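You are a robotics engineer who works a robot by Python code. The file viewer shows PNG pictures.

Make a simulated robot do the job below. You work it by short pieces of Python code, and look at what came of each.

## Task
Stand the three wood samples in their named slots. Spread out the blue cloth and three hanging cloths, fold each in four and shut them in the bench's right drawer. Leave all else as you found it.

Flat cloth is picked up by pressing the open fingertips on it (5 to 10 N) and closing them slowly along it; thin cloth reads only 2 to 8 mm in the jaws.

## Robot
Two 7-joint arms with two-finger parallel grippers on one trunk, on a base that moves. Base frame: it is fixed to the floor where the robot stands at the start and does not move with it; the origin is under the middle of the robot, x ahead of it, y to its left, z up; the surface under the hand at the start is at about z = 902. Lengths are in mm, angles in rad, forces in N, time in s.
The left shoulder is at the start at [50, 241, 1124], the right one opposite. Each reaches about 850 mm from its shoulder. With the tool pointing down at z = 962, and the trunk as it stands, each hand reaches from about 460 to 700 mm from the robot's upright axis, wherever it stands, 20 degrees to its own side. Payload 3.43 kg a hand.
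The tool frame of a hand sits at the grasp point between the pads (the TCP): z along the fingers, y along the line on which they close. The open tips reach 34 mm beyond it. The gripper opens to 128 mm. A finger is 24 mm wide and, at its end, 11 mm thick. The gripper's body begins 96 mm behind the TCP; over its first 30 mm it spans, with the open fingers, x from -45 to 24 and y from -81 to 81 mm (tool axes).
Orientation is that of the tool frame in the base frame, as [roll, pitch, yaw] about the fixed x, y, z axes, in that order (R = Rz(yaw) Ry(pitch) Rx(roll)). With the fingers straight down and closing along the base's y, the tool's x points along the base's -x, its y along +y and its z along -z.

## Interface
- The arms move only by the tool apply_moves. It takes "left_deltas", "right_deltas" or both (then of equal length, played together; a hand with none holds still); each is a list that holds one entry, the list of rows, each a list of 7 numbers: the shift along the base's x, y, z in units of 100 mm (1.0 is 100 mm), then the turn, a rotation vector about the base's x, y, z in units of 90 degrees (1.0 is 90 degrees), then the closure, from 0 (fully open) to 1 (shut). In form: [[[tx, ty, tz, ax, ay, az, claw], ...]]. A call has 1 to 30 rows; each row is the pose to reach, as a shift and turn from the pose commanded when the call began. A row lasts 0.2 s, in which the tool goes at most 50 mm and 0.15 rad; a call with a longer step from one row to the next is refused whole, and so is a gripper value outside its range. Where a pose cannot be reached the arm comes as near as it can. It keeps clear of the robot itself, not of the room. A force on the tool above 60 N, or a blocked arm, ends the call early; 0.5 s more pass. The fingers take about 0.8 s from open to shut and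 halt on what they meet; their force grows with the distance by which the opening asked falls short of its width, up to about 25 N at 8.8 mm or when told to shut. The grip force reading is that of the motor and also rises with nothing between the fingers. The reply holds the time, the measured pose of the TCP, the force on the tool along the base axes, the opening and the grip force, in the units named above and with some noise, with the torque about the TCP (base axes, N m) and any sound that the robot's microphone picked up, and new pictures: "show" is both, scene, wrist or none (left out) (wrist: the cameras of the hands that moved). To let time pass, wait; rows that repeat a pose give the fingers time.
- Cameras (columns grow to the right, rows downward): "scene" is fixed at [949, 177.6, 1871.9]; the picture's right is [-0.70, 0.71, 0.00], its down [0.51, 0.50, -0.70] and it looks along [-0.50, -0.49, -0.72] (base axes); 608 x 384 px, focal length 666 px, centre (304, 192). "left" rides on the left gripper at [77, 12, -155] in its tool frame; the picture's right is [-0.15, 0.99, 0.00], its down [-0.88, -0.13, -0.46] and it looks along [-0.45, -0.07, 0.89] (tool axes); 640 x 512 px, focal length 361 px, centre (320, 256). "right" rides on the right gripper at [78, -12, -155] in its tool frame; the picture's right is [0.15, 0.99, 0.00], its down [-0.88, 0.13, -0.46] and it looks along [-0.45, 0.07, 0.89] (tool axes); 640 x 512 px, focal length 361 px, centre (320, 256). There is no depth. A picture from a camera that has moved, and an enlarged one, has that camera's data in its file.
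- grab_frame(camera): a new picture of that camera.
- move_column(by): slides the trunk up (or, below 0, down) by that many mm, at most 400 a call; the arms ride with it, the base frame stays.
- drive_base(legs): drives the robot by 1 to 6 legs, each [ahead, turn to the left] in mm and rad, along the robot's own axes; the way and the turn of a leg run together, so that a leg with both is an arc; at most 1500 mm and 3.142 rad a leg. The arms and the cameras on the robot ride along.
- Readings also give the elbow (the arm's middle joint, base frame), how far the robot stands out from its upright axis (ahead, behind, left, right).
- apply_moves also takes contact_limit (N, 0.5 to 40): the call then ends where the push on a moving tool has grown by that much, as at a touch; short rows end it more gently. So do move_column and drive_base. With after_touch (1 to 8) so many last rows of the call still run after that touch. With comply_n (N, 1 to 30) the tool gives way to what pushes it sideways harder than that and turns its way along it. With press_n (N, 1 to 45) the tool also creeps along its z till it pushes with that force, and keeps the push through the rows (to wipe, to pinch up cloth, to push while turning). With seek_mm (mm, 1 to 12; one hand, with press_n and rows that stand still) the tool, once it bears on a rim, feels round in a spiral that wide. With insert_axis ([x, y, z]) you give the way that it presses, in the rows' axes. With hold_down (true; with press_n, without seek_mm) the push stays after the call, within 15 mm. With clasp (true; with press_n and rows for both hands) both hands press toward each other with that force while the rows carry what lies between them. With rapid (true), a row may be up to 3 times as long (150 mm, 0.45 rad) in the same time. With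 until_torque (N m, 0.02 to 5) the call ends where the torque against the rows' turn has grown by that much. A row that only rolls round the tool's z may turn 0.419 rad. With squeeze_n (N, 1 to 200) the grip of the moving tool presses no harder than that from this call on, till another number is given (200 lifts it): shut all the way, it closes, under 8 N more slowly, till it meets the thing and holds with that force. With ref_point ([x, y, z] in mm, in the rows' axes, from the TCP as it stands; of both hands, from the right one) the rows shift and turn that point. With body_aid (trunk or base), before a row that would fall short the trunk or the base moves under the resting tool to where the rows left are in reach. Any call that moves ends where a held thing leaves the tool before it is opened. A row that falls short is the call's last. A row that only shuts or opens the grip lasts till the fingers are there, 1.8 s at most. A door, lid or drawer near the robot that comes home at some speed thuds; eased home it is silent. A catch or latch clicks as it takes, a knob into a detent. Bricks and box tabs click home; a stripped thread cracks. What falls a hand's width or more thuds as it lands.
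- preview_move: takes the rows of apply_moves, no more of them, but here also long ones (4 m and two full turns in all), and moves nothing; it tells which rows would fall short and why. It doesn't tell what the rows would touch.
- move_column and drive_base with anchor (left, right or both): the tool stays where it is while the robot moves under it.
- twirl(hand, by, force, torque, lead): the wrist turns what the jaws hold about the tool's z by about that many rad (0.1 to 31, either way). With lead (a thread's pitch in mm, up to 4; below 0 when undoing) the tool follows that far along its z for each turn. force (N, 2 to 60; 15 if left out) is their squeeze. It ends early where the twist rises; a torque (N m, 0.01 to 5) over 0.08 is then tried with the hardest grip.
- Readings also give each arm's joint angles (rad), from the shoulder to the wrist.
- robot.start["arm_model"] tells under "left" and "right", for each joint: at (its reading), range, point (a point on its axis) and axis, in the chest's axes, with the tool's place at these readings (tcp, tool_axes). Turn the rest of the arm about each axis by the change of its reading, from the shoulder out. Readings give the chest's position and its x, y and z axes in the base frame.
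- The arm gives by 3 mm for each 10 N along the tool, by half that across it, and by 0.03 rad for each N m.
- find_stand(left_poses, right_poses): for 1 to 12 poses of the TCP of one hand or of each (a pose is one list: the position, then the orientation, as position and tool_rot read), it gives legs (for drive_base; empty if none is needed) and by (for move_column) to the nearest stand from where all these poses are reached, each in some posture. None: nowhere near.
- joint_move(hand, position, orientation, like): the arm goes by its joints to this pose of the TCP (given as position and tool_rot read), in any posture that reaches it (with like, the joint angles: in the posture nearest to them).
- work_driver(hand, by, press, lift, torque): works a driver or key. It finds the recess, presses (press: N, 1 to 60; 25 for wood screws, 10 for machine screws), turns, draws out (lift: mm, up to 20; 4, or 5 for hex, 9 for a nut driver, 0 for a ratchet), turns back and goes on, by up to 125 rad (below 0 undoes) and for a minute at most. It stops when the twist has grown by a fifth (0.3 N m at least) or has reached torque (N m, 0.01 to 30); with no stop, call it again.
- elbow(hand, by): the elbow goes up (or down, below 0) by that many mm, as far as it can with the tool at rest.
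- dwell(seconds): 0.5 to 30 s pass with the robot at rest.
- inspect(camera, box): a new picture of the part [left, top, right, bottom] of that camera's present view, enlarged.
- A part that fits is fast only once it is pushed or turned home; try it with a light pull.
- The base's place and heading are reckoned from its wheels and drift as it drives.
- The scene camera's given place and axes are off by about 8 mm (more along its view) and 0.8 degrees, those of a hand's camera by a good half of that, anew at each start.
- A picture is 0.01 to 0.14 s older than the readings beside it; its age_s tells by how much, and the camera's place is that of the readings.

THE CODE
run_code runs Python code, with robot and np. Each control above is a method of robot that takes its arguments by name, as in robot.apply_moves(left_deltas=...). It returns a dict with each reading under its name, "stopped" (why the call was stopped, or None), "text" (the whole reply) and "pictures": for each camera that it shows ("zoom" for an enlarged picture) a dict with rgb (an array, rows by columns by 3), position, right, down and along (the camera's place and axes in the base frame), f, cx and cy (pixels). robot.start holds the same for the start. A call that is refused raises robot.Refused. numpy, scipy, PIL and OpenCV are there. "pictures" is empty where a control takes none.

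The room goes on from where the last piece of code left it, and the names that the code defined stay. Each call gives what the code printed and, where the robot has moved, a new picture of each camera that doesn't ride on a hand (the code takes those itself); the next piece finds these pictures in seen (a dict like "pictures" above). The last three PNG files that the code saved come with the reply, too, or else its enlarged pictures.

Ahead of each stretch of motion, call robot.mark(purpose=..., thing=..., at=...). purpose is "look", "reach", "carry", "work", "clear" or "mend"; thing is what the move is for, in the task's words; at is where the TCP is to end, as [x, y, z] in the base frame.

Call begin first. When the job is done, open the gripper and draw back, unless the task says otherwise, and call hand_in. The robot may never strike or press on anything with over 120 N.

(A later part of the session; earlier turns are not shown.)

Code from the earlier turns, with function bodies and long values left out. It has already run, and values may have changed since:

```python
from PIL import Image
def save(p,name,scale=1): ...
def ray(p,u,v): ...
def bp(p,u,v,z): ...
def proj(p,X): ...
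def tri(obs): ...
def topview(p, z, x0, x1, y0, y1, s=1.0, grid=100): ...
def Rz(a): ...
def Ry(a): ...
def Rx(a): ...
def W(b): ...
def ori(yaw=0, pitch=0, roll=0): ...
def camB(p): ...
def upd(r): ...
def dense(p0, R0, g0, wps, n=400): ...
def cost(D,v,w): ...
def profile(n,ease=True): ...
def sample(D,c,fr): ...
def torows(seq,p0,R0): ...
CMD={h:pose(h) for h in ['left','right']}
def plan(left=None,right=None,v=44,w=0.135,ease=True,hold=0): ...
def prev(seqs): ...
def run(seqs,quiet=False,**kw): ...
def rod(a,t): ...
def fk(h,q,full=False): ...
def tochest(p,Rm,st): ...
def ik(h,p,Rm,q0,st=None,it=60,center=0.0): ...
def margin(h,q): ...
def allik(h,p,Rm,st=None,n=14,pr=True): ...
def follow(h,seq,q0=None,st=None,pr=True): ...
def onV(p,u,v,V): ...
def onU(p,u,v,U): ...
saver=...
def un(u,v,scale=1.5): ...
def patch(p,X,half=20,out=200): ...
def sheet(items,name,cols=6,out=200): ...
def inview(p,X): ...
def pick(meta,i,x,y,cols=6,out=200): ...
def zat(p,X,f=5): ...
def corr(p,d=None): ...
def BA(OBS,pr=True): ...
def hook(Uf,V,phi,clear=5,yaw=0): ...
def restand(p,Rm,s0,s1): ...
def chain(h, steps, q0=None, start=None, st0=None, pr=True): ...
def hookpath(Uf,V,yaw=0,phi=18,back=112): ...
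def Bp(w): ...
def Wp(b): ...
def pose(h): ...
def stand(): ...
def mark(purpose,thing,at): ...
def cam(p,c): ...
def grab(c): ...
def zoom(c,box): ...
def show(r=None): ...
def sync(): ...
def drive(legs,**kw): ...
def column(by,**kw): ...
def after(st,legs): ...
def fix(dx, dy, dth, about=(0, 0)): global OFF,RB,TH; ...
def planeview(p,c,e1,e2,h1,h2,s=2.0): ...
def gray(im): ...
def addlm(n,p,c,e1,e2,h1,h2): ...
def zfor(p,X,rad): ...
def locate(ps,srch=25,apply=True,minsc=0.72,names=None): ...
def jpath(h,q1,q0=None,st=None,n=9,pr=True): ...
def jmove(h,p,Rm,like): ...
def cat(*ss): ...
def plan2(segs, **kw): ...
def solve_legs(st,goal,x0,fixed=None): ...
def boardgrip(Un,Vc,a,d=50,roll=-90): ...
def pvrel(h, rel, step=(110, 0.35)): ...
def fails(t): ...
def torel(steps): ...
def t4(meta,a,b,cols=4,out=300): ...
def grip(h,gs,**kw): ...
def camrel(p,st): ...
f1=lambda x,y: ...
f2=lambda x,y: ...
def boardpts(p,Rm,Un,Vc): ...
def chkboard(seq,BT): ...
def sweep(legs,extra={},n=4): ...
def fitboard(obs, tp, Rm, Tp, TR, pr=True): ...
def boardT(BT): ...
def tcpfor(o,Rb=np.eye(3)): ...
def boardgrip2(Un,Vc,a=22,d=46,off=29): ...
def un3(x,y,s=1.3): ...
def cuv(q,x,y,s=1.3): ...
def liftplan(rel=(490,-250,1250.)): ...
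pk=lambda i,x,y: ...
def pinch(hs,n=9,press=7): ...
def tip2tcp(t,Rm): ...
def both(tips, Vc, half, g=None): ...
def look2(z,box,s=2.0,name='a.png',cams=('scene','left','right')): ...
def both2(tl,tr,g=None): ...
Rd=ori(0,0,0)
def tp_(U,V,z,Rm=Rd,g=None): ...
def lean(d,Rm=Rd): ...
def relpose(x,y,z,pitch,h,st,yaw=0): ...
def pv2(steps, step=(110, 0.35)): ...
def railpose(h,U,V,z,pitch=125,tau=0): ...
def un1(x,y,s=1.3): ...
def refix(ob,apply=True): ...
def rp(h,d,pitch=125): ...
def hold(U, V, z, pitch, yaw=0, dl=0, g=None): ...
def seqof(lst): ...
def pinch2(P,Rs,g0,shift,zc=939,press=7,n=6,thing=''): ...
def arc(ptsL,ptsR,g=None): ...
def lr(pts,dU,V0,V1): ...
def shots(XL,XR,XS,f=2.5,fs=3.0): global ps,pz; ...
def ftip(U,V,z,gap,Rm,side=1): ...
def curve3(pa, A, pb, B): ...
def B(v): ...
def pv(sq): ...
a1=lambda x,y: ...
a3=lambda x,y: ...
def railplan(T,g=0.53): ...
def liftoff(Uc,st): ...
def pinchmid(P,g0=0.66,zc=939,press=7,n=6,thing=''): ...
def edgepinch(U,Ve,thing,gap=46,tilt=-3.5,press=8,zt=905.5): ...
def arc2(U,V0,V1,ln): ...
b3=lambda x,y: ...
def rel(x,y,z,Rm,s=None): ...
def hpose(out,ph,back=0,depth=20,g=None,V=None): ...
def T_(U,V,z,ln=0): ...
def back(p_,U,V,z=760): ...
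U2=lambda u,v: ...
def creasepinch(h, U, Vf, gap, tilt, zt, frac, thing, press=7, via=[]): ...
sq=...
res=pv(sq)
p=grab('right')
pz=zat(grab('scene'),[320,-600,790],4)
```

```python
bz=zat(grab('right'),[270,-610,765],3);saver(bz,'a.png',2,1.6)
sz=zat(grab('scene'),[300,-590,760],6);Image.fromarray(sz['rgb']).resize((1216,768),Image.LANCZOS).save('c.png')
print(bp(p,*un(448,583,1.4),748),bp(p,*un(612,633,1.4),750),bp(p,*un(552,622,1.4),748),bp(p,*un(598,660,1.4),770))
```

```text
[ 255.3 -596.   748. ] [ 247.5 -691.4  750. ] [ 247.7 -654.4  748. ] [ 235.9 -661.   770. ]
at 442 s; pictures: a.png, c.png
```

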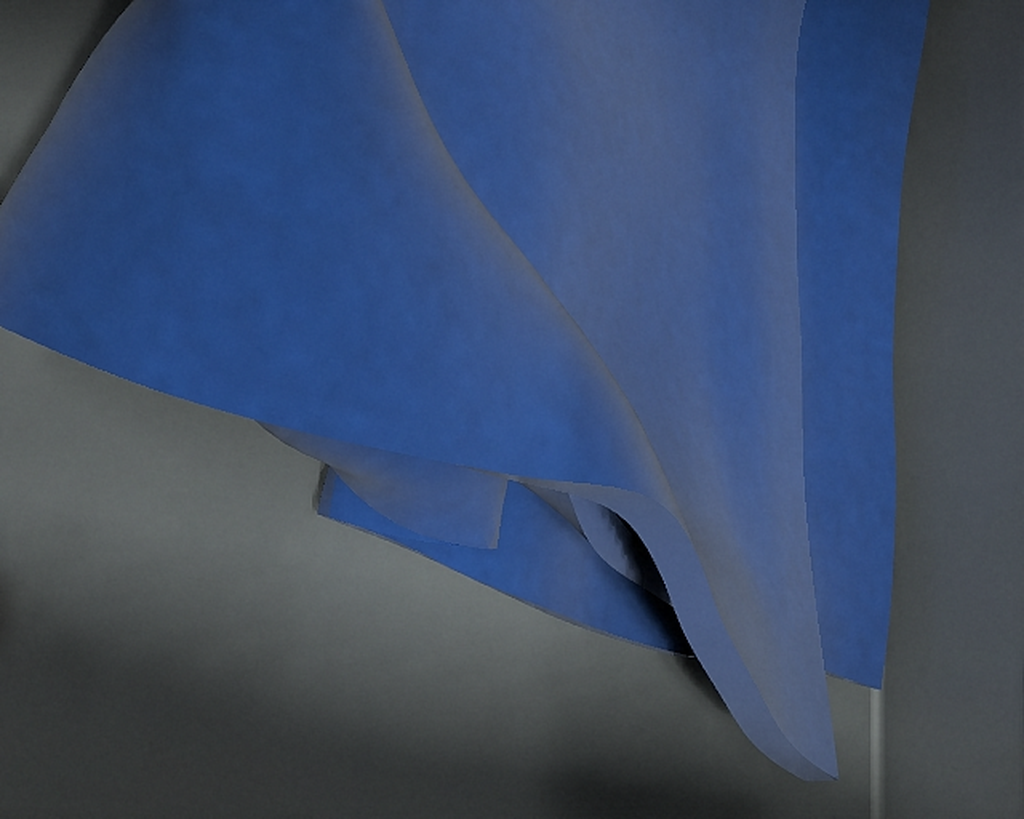

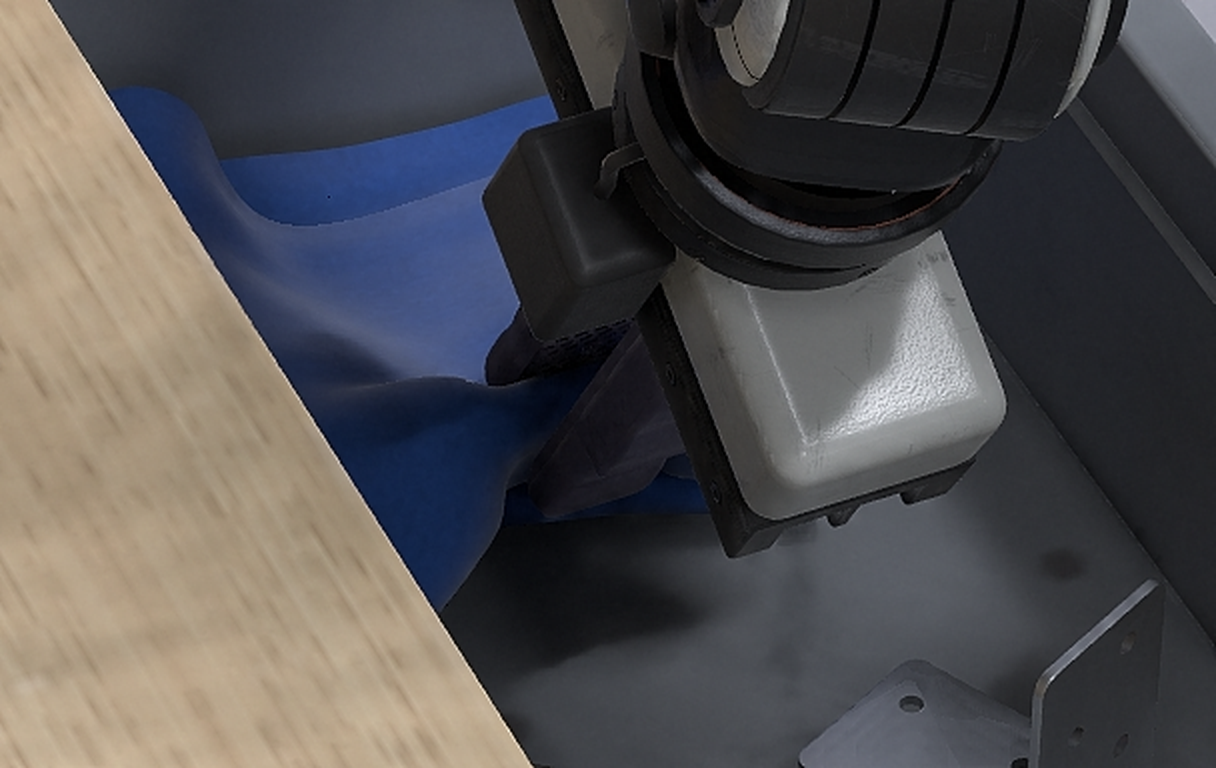

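```python
sync()
mark('mend','blue cloth',tip2tcp([322,-680,895],lean(-22)))
sq=plan(right=[tp_(322,-590,835,lean(-28),1.0),tp_(322,-635,890,lean(-24),1.0),tp_(322,-672,898,lean(-22),1.0)],v=28)
res=pv(sq);print(res)
if 'every' in res[1]: r=run(sq)
p=grab('right');saver(zat(p,[300,-680,820],1.5),'a.png',2,1.5)
pz=zat(grab('scene'),[320,-660,820],4);Image.fromarray(pz['rgb']).resize((1216,768),Image.LANCZOS).save('c.png')
```

```text
(8, 'every row is in reach')
left p [ 375.5   26.8 1050. ] z [-0.004, -0.002, -1.0] y [-0.012, 1.0, -0.002] F [-2.2 -1.5  0.5] w 45.9 gf 0.1 
    q [1.86, 0.76, -1.76, 1.83, 1.78, -1.53, 1.05] elb [ 206.6  275.4 1293. ]
right p [ 321.9 -659.9  929.4] z [0.001, -0.383, -0.924] y [-0.003, 0.924, -0.383] F [ 0.2 -0.1 -1.6] w 13.3 gf 21.8 
    q [1.61, 1.38, -1.88, 1.93, 1.15, -1.54, 0.62] elb [  67.4 -709.3 1225. ]
stand [ -68.1 -169.6    0.6 1228.1] out [490.0, 280.0, 510.0, 600.0] t 443.5
at 444 s; pictures: scene, a.png, c.png
```

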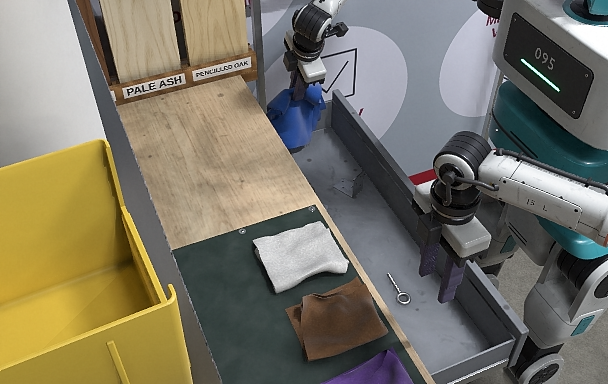

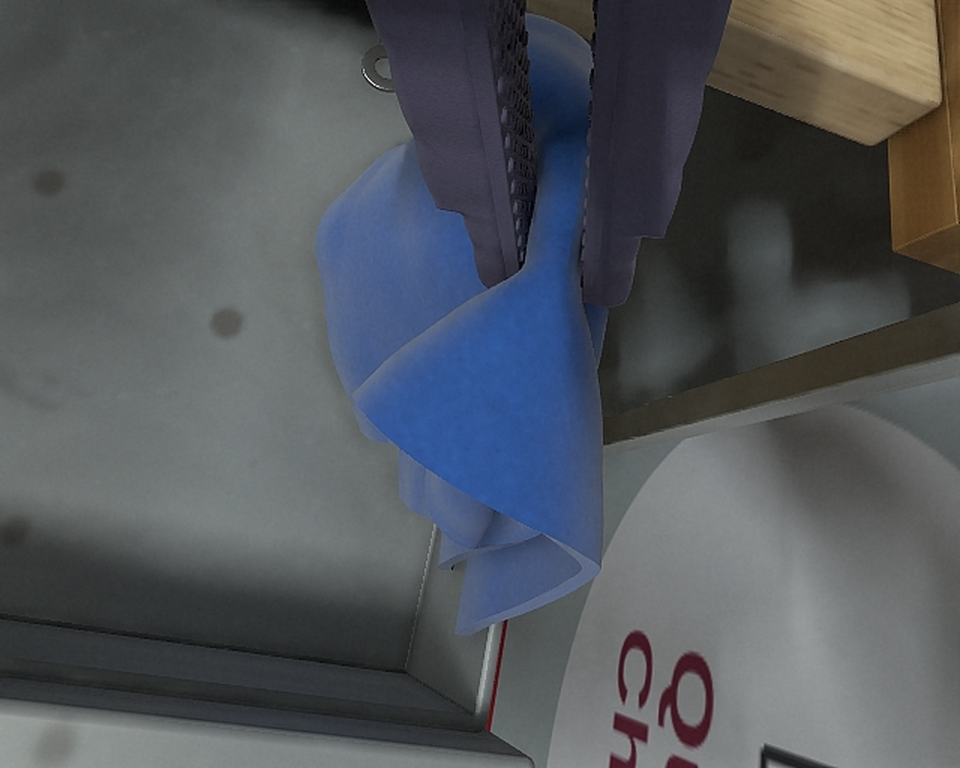

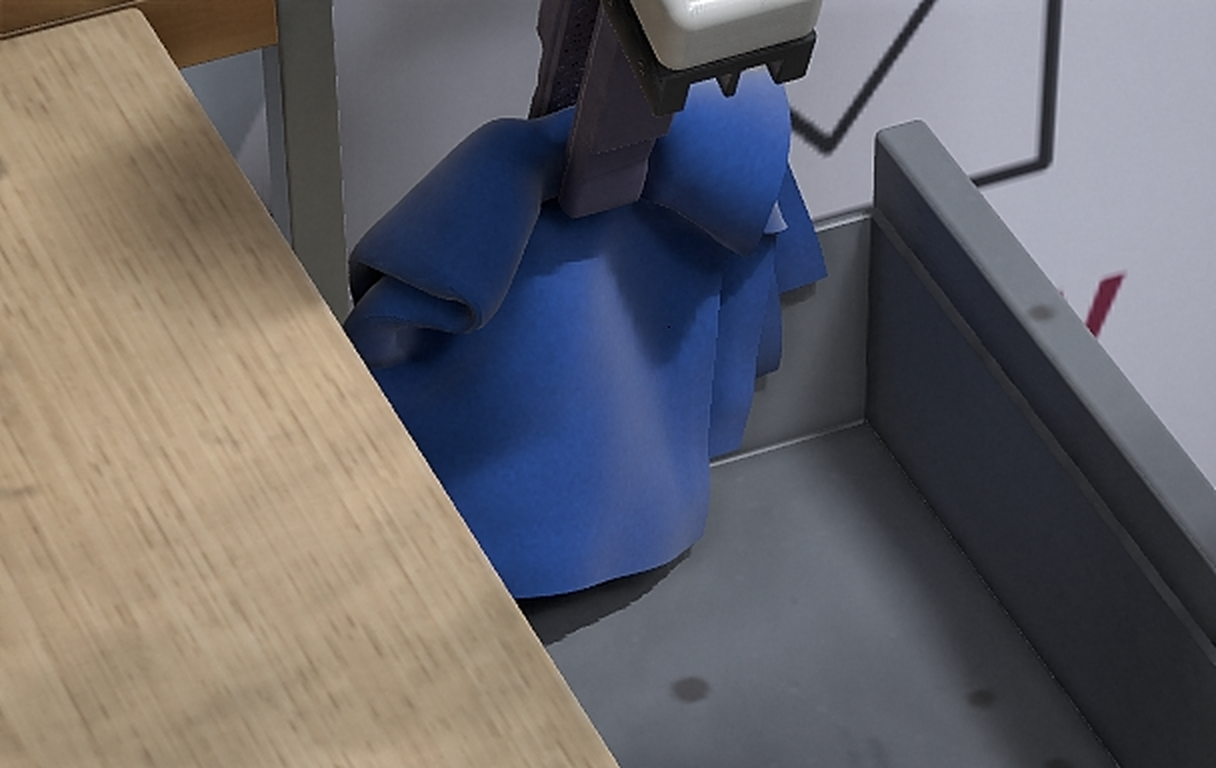

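```python
rz=zat(grab('right'),[300,-680,820],1.5);U15=lambda u,v:un(u,v,1.5)
A_=[U15(*q) for q in [(400,148),(350,185),(320,230),(325,310),(340,385),(370,440)]]
B_=np.array([(510,597),(560,592),(620,580),(680,558),(700,535),(710,490),(712,455)])/2
def curve3(pa,A,pb,B,z0=900,z1=975):
    B=np.array(B,float);t=np.linspace(0,len(B)-1,300);Bd=np.stack([np.interp(t,np.arange(len(B)),B[:,i]) for i in (0,1)],1);out=[]
    for a in A:
        zs=np.arange(z0,z1,0.5);X=np.array([bp(pa,*a,z) for z in zs]);uv=proj(pb,X)
        d=np.linalg.norm(uv[:,None]-Bd[None],axis=2).min(1);k=d.argmin();out.append((X[k].round(0).tolist(),round(float(d[k]),1)))
    return out
print(curve3(rz,A_,pz,B_,740,830))
for n,a,b in [('L4',(456,634),(827,275)),('L3',(440,568),(780,368)),('L2',(402,497),(742,446)),('crease near',(353,400),(750,252))]:
    print(n,tri([(rz,*U15(*a)),(pz,b[0]/2,b[1]/2)]))
print(pose('right')[0]+34*pose('right')[1][:,2])
```

```text
[([390.0, -637.0, 796.0], 45.7), ([374.0, -623.0, 784.0], 7.1), ([354.0, -618.0, 782.0], 0.3), ([328.0, -628.0, 770.0], 0.2), ([305.0, -642.0, 758.0], 0.1), ([289.0, -659.0, 749.0], 1.5)]
L4 (array([ 231.7, -688.6,  815. ]), [array([-0.9,  1.2]), array([0.9, 0.1])])
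L3 (array([ 248.6, -687.9,  783.1]), [array([-0.4,  0.4]), array([0.4, 0.1])])
L2 (array([ 269.3, -672.4,  769.3]), [array([-0.,  0.]), array([0., 0.])])
crease near (array([ 281.3, -636. ,  876.6]), [array([-4.3,  4. ]), array([3.2, 0.9])])
[ 321.9 -672.9  898. ]
at 444 s; pictures: 1002_zoom.png
```

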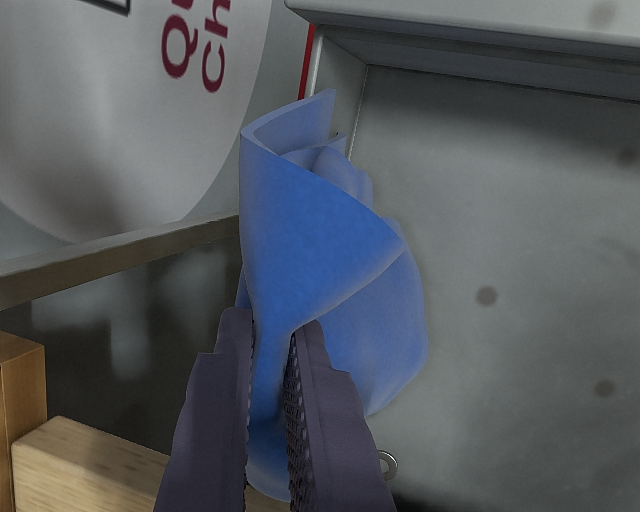

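```python
sync()
mark('mend','blue cloth',tip2tcp([315,-745,950],lean(-24)))
sq=plan(right=[tp_(318,-680,975,lean(-22),1.0),tp_(315,-720,992,lean(-24),1.0),tp_(315,-748,975,lean(-26),1.0),tp_(315,-748,945,lean(-26),1.0)],v=28)
res=pv(sq);print(res)
if 'every' in res[1]: r=run(sq)
p=grab('right');saver(p,'a.png',2,1.5)
pz=zat(grab('scene'),[320,-720,870],4);Image.fromarray(pz['rgb']).resize((1216,768),Image.LANCZOS).save('c.png')
```

```text
(8, 'every row is in reach')
left p [ 375.5   26.8 1050. ] z [-0.004, -0.002, -1.0] y [-0.012, 1.0, -0.002] F [-1.8 -1.7  0.5] w 45.9 gf 0.0 
    q [1.86, 0.76, -1.76, 1.83, 1.78, -1.53, 1.05] elb [ 206.6  275.4 1293. ]
right p [ 314.3 -733.7  975.5] z [-0.003, -0.43, -0.903] y [0.003, 0.903, -0.43] F [ 1.2 -1.4 -1.5] w 13.3 gf 21.7 
    q [1.63, 1.5, -1.76, 1.85, 1.12, -1.61, 0.38] elb [  29.5 -717.  1227. ]
stand [ -68.1 -169.6    0.6 1228.1] out [490.0, 280.0, 510.0, 610.0] t 446.1
at 447 s; pictures: scene, a.png, c.png
```

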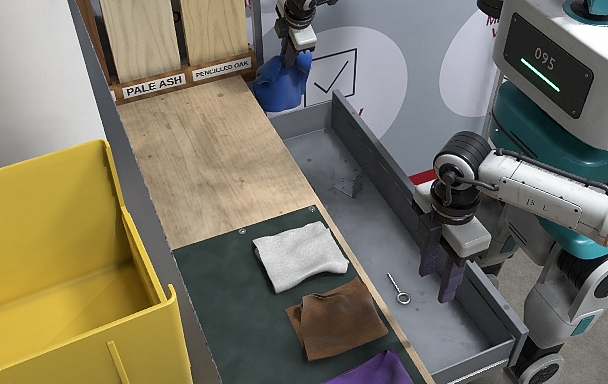

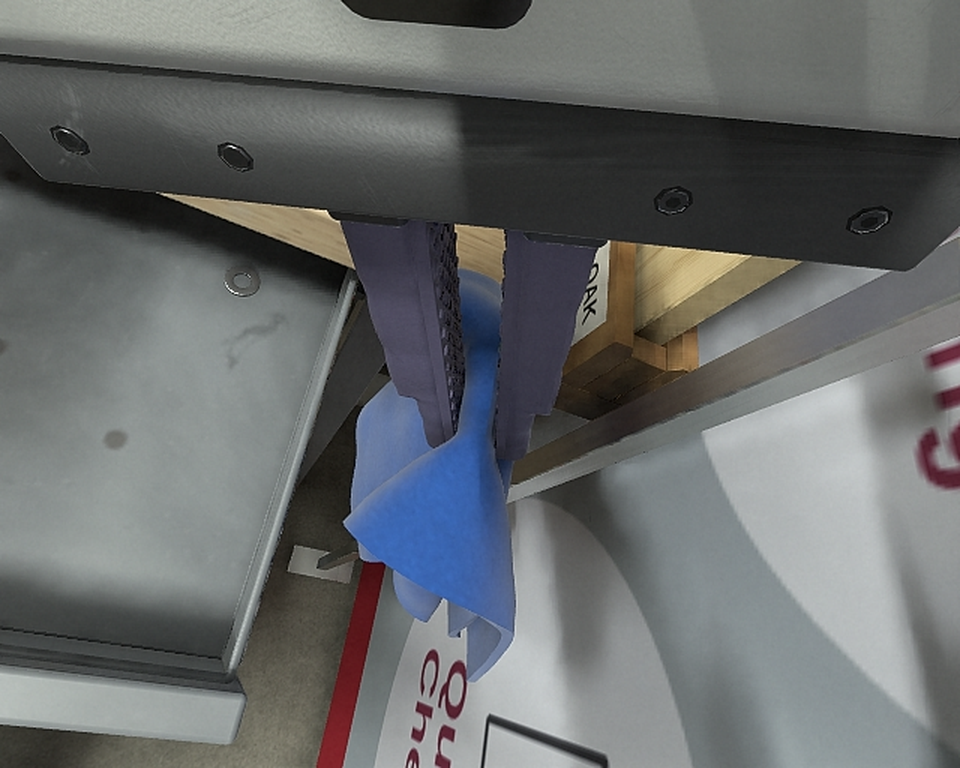

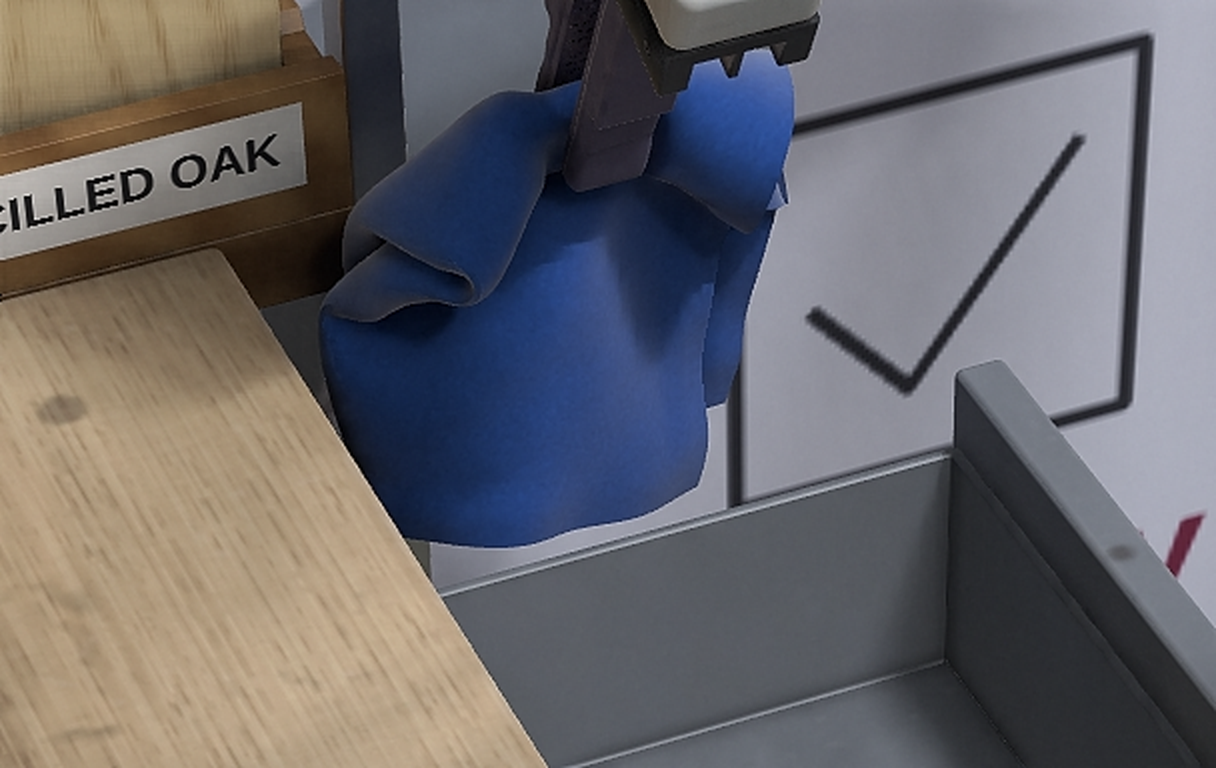

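```python
sync()
mark('carry','blue cloth',tip2tcp([320,-556,772],lean(-36)))
sq=plan(right=[tp_(316,-728,915,lean(-28),1.0),tp_(318,-675,885,lean(-32),1.0),tp_(320,-625,845,lean(-35),1.0),tp_(320,-586,800,lean(-36),1.0),tp_(320,-556,772,lean(-36),1.0)],v=24)
res=pv(sq);print(res)
if 'every' in res[1]: r=run(sq)
p=grab('right');saver(p,'a.png',2,1.5)
pz=zat(grab('scene'),[320,-600,790],4);Image.fromarray(pz['rgb']).resize((1216,768),Image.LANCZOS).save('c.png')
```

```text
(13, 'every row is in reach')
left p [ 375.6   26.8 1050. ] z [-0.004, -0.002, -1.0] y [-0.012, 1.0, -0.002] F [-1.8 -1.7  0.6] w 45.9 gf 0.0 
    q [1.86, 0.76, -1.76, 1.83, 1.78, -1.53, 1.05] elb [ 206.6  275.4 1293. ]
right p [ 320.2 -535.2  799.6] z [0.001, -0.589, -0.808] y [0.003, 0.808, -0.589] F [ 2.  -1.  -1.8] w 12.9 gf 21.5 
    q [1.22, 0.83, -1.92, 1.8, 0.9, -1.64, 1.2] elb [ 196.5 -623.  1144. ]
stand [ -68.1 -169.6    0.6 1227.9] out [490.0, 280.0, 510.0, 530.0] t 450.1
at 450 s; pictures: scene, a.png, c.png
```

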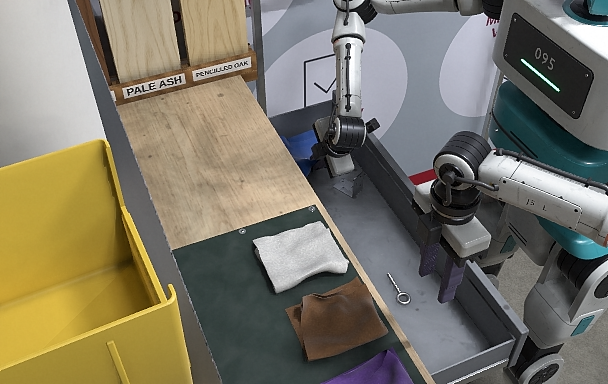

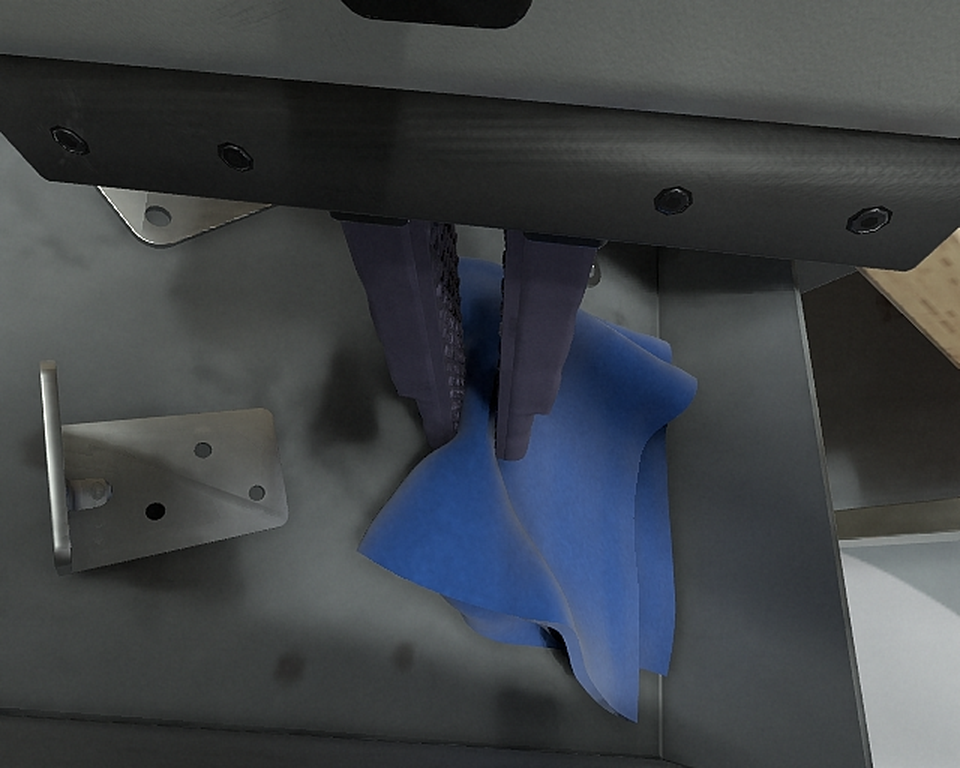

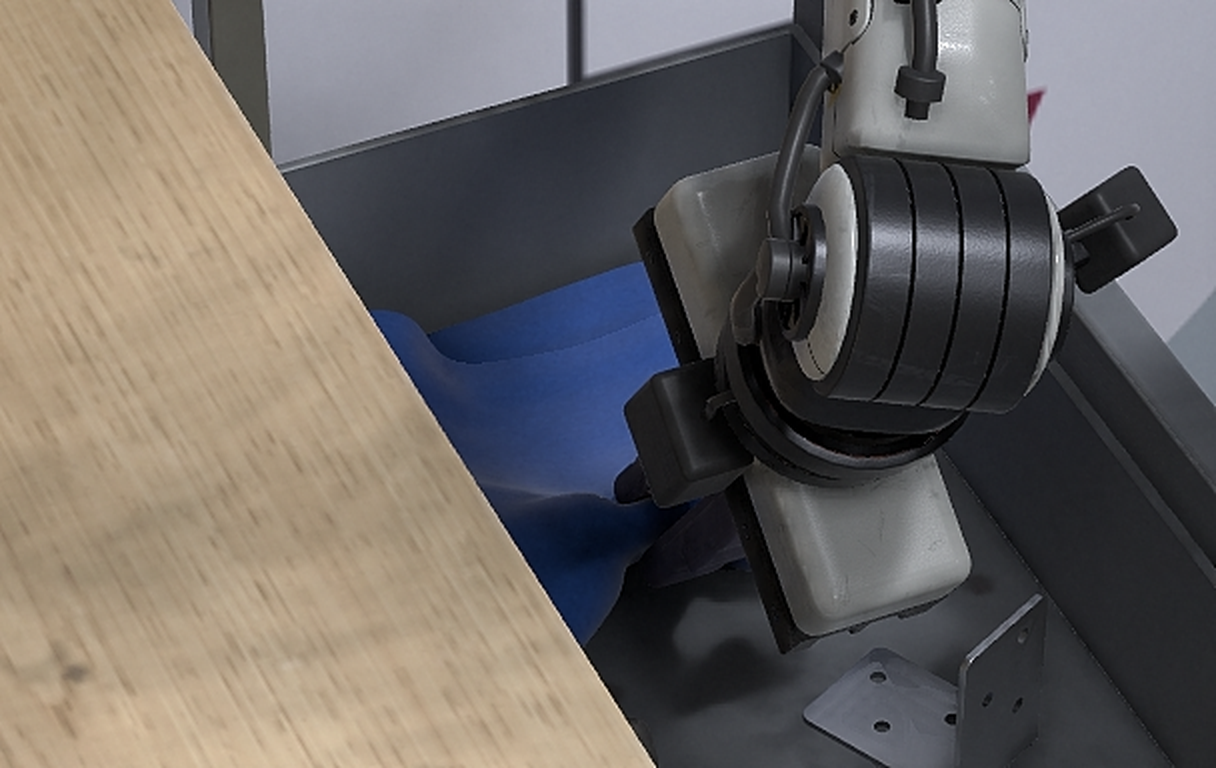

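```python
sync()
mark('clear','blue cloth',tip2tcp([330,-470,900],lean(-15)))
w=tp_(320,-549,775,lean(-36),1.0)
sq=cat({'right':[w,(w[0],w[1],0.66),(w[0],w[1],0.66)]})
r=run(sq,quiet=True)
sq=plan(right=[tp_(320,-525,800,lean(-34),0.66),tp_(322,-505,850,lean(-25),0.66),tp_(335,-480,930,lean(-12),0.64)],v=30)
print(pv(sq));r=run(sq)
p=grab('right');saver(p,'a.png',2,1.5)
pz=zat(grab('scene'),[320,-600,790],4);Image.fromarray(pz['rgb']).resize((1216,768),Image.LANCZOS).save('c.png')
Image.fromarray(topview(p,757,200,460,-720,-400,3,50)).save('b.png')
```

```text
(8, 'every row is in reach')
left p [ 375.5   26.8 1050. ] z [-0.004, -0.002, -1.0] y [-0.012, 1.0, -0.002] F [-1.5 -1.3  2. ] w 45.9 gf 0.1 
    q [1.86, 0.76, -1.76, 1.83, 1.78, -1.53, 1.05] elb [ 206.6  275.4 1293. ]
right p [ 335.2 -473.9  962.5] z [0.001, -0.208, -0.978] y [-0.005, 0.978, -0.208] F [ 0.9  0.1 -2.3] w 46.9 gf 0.1 
    q [1.49, 1.05, -1.59, 2.05, 1.38, -1.68, 1.0] elb [ 158.3 -667.4 1214. ]
stand [ -68.1 -169.6    0.6 1228.7] out [490.0, 280.0, 510.0, 560.0] t 453.9
at 454 s; pictures: scene, a.png, c.png, b.png
```

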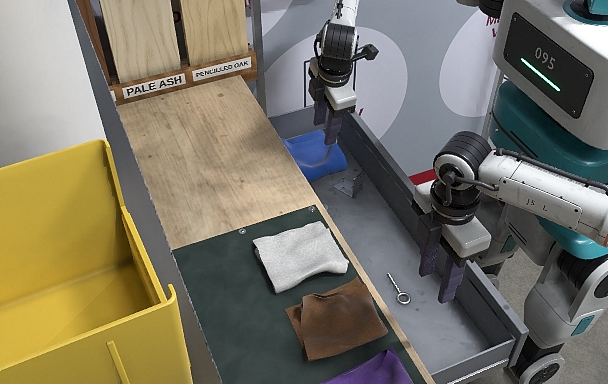

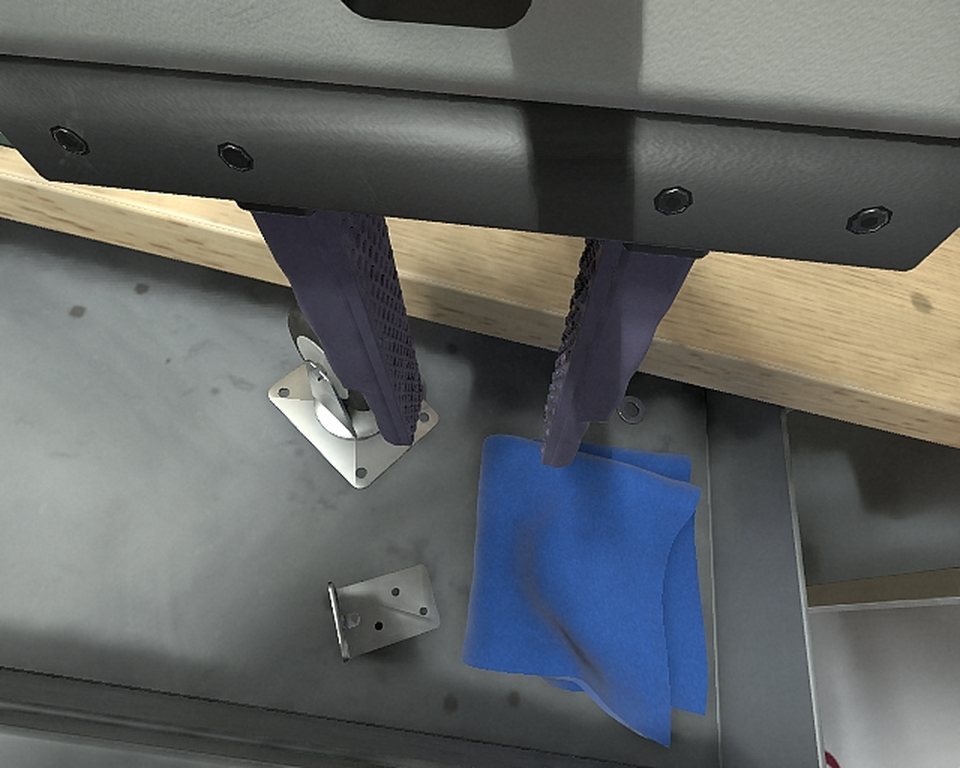

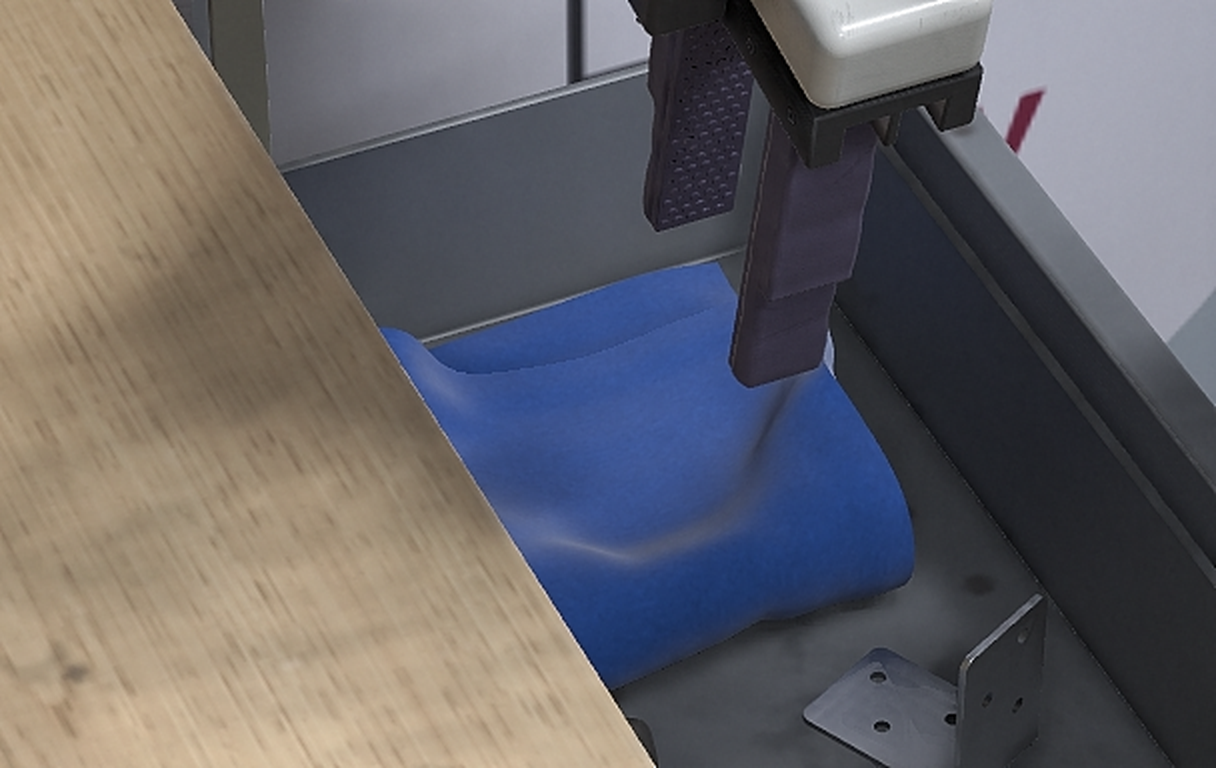

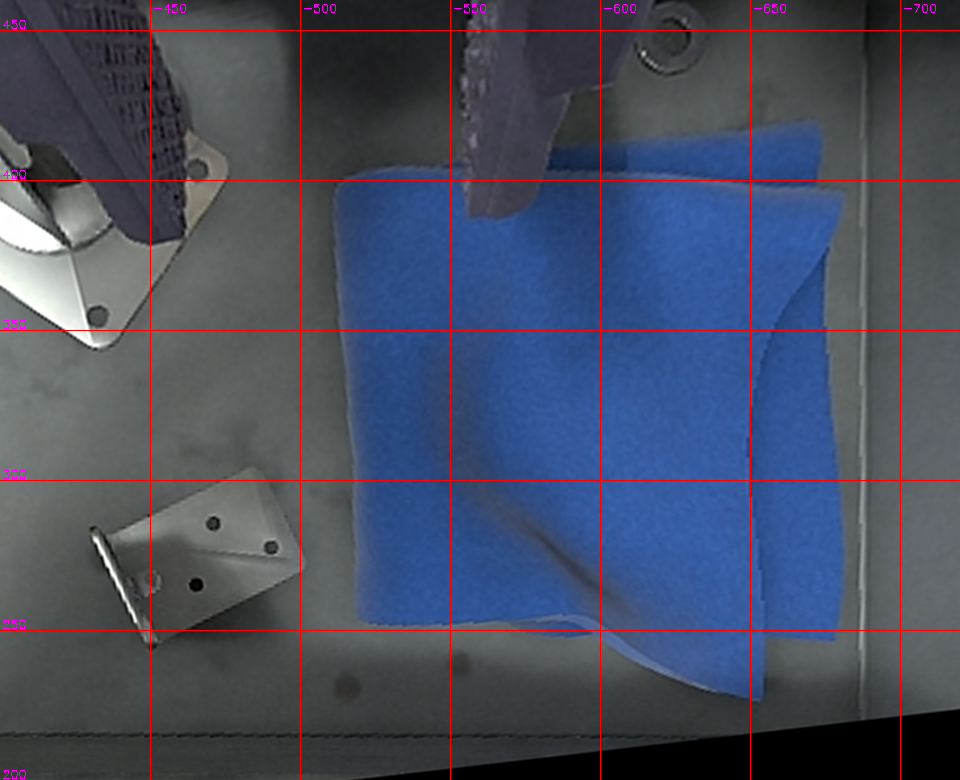

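```python
bz=zat(grab('right'),[270,-610,765],3);saver(bz,'a.png',2,1.6)
sz=zat(grab('scene'),[300,-600,770],6);Image.fromarray(sz['rgb']).resize((1216,768),Image.LANCZOS).save('c.png')
```

```text
at 454 s; pictures: a.png, c.png
```

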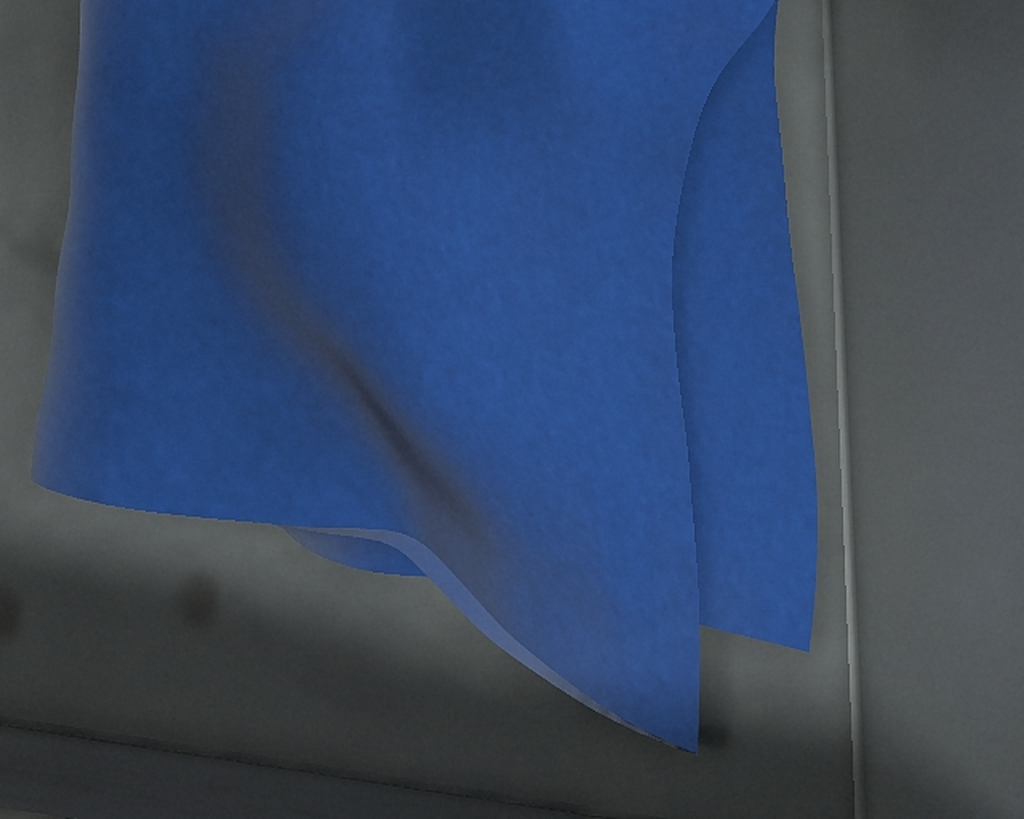

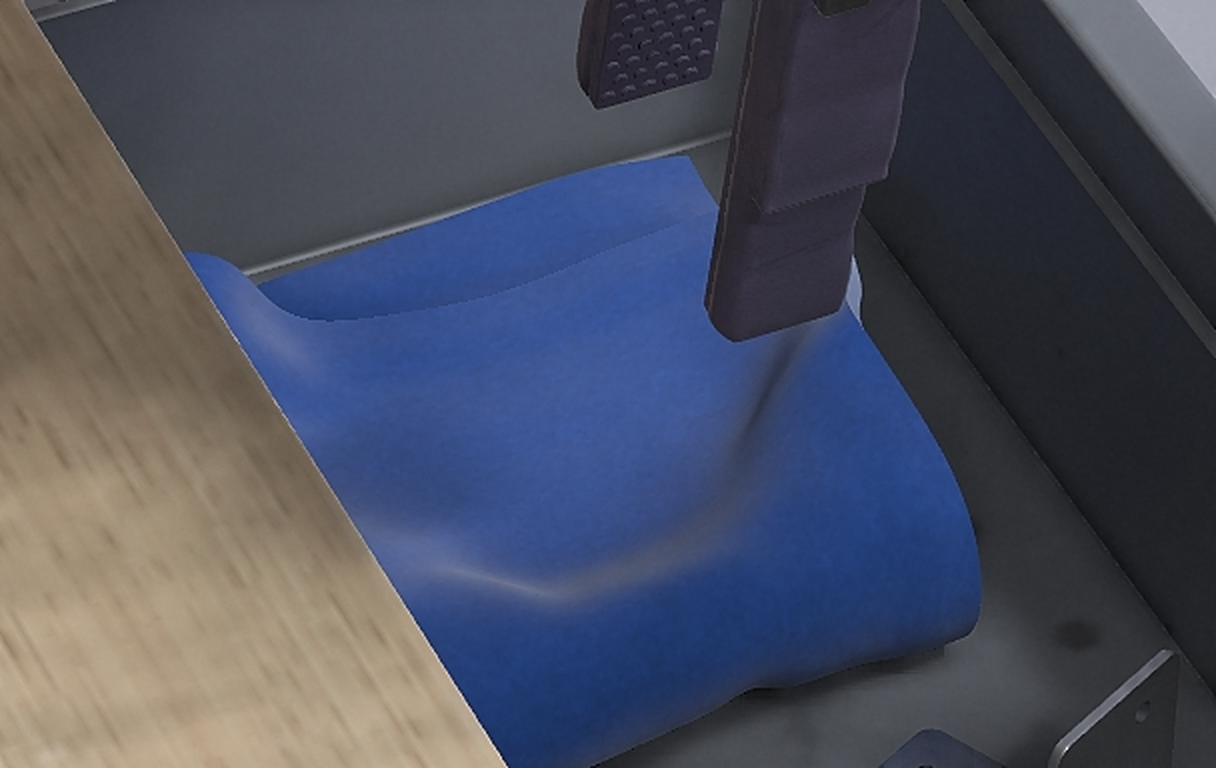

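```python
A_=[U2(*q) for q in [(32,482),(80,498),(150,512),(220,520),(280,525),(340,528),(385,531),(430,565),(500,640)]]
B_=np.array([(945,642),(972,634),(982,580),(965,500),(920,420),(862,325),(852,262)])/2
for x in curve3(bz,A_,sz,B_,745,830): print(x)
print('L3 corner',tri([(bz,*U2(810,651)),(sz,690/2,157/2)]))
A_=[U2(*q) for q in [(770,8),(700,110),(672,280),(690,470)]];B_=np.array([(200,255),(250,285),(300,318),(380,320),(480,295),(600,250),(715,210)])/2
for x in curve3(bz,A_,sz,B_,745,830): print(x)
```

```text
([254.0, -516.0, 770.0], 4.3)
([252.0, -525.0, 770.0], 0.1)
([252.0, -536.0, 780.0], 0.2)
([253.0, -548.0, 784.0], 0.3)
([254.0, -558.0, 788.0], 0.2)
([255.0, -567.0, 791.0], 0.4)
([255.0, -574.0, 794.0], 0.2)
([251.0, -584.0, 791.0], 0.3)
([241.0, -606.0, 773.0], 0.2)
L3 corner (array([ 246.8, -677.7,  757. ]), [array([ 0.7, -0.5]), array([-0.5, -0.3])])
([366.0, -657.0, 784.0], 0.4)
([346.0, -650.0, 768.0], 0.3)
([310.0, -643.0, 768.0], 0.3)
([275.0, -647.0, 767.0], 0.2)
at 454 s; pictures: none, as the robot has not moved
```

```python
sync();h='right';g0=1-84/128;g1=1-112/128
mark('mend','blue cloth',[283,-590,792])
sq=plan(right=[tp_(300,-550,870,lean(-3),g0),tp_(283,-576,815,Rd,g0),tp_(283,-576,764,Rd,g0)],v=30);print(pv(sq))
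r=run(sq,quiet=True)
shift=np.array([3,-14,0]);n=4
r=run({h:[(CMD[h][0],CMD[h][1],g0)]*4+[(CMD[h][0]+shift*k/n,CMD[h][1],g0+(g1-g0)*k/n) for k in range(1,n+1)]+[(CMD[h][0]+shift,CMD[h][1],g1)]},press_n=4)
p=grab('right');saver(p,'a.png',2,1.5)
```

```text
(9, 'every row is in reach')
left p [ 375.5   27.2 1050. ] z [-0.004, -0.002, -1.0] y [-0.012, 1.0, -0.002] F [-2.6 -2.2  2.6] w 45.9 gf 0.0 
    q [1.86, 0.76, -1.76, 1.83, 1.78, -1.53, 1.05] elb [ 206.6  275.4 1293. ]
right p [ 285.8 -588.4  797.2] z [0.003, 0.004, -1.0] y [0.002, 1.0, 0.004] F [1.6 0.8 2. ] w 112.5 gf 0.1 
    q [1.18, 1.37, -1.79, 1.85, 1.31, -1.02, 0.57] elb [  61.1 -709.7 1194. ]
stand [ -68.1 -169.6    0.6 1228.7] out [490.0, 280.0, 510.0, 600.0] t 458.1
at 458 s; pictures: scene, a.png
```

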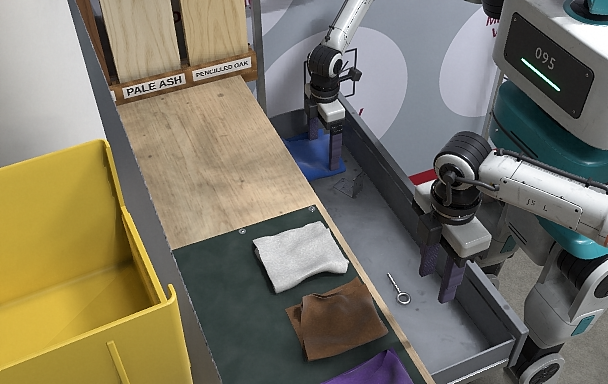

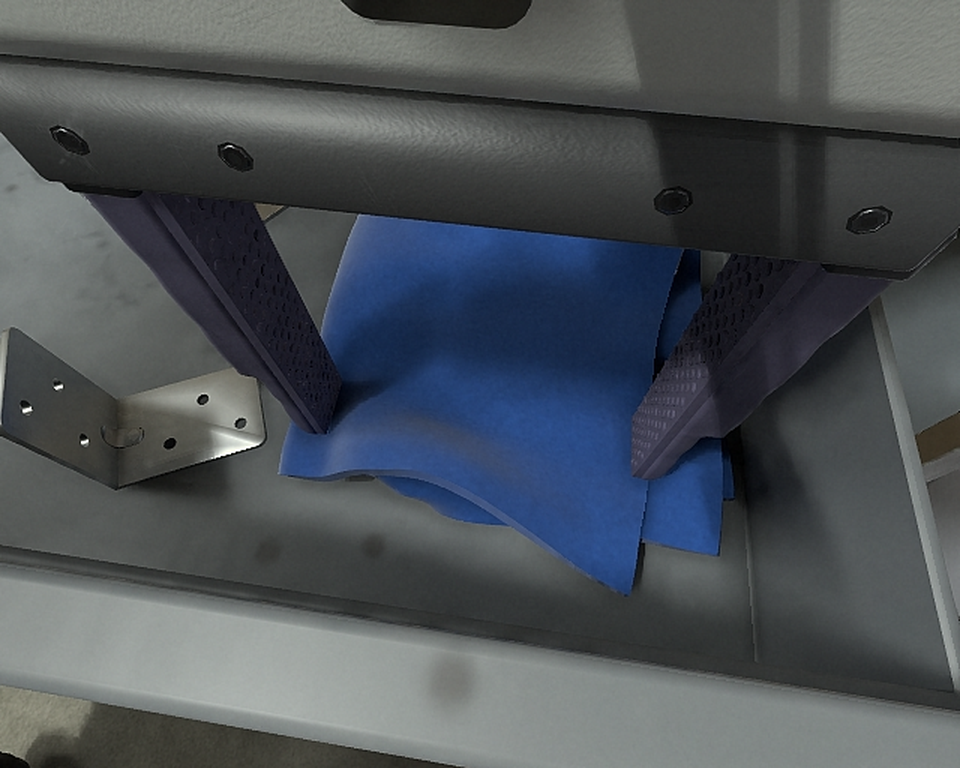

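```python
sync()
Rc=lean(-6,ori(0,-6,0))
mark('mend','blue cloth',tip2tcp([236,-636,800],Rc))
sq=plan(right=[tp_(284,-592,800,Rd,0.2),tp_(262,-620,818,lean(-3,ori(0,-3,0)),0.55),tp_(240,-634,805,Rc,0.7)],v=28);print(pv(sq))
r=run(sq)
p=grab('right');bz=zat(p,[245,-640,760],2.5);saver(bz,'a.png',2,1.6)
sz=zat(grab('scene'),[260,-640,770],6);Image.fromarray(sz['rgb']).resize((1216,768),Image.LANCZOS).save('c.png')
```

```text
(5, 'every row is in reach')
left p [ 375.7   26.8 1050. ] z [-0.004, -0.002, -1.0] y [-0.012, 1.0, -0.002] F [-2.5 -2.3  2.2] w 45.9 gf 0.1 
    q [1.86, 0.76, -1.76, 1.83, 1.78, -1.53, 1.05] elb [ 206.6  275.4 1293. ]
right p [ 243.7 -632.2  837.4] z [-0.11, -0.106, -0.988] y [-0.004, 0.994, -0.106] F [-0.1  0.3  0.5] w 38.8 gf 0.0 
    q [1.22, 1.5, -1.74, 1.93, 1.3, -1.25, 0.52] elb [  27.3 -716.8 1211. ]
stand [ -68.1 -169.6    0.6 1228.7] out [490.0, 280.0, 510.0, 610.0] t 459.5
at 460 s; pictures: scene, a.png, c.png
```

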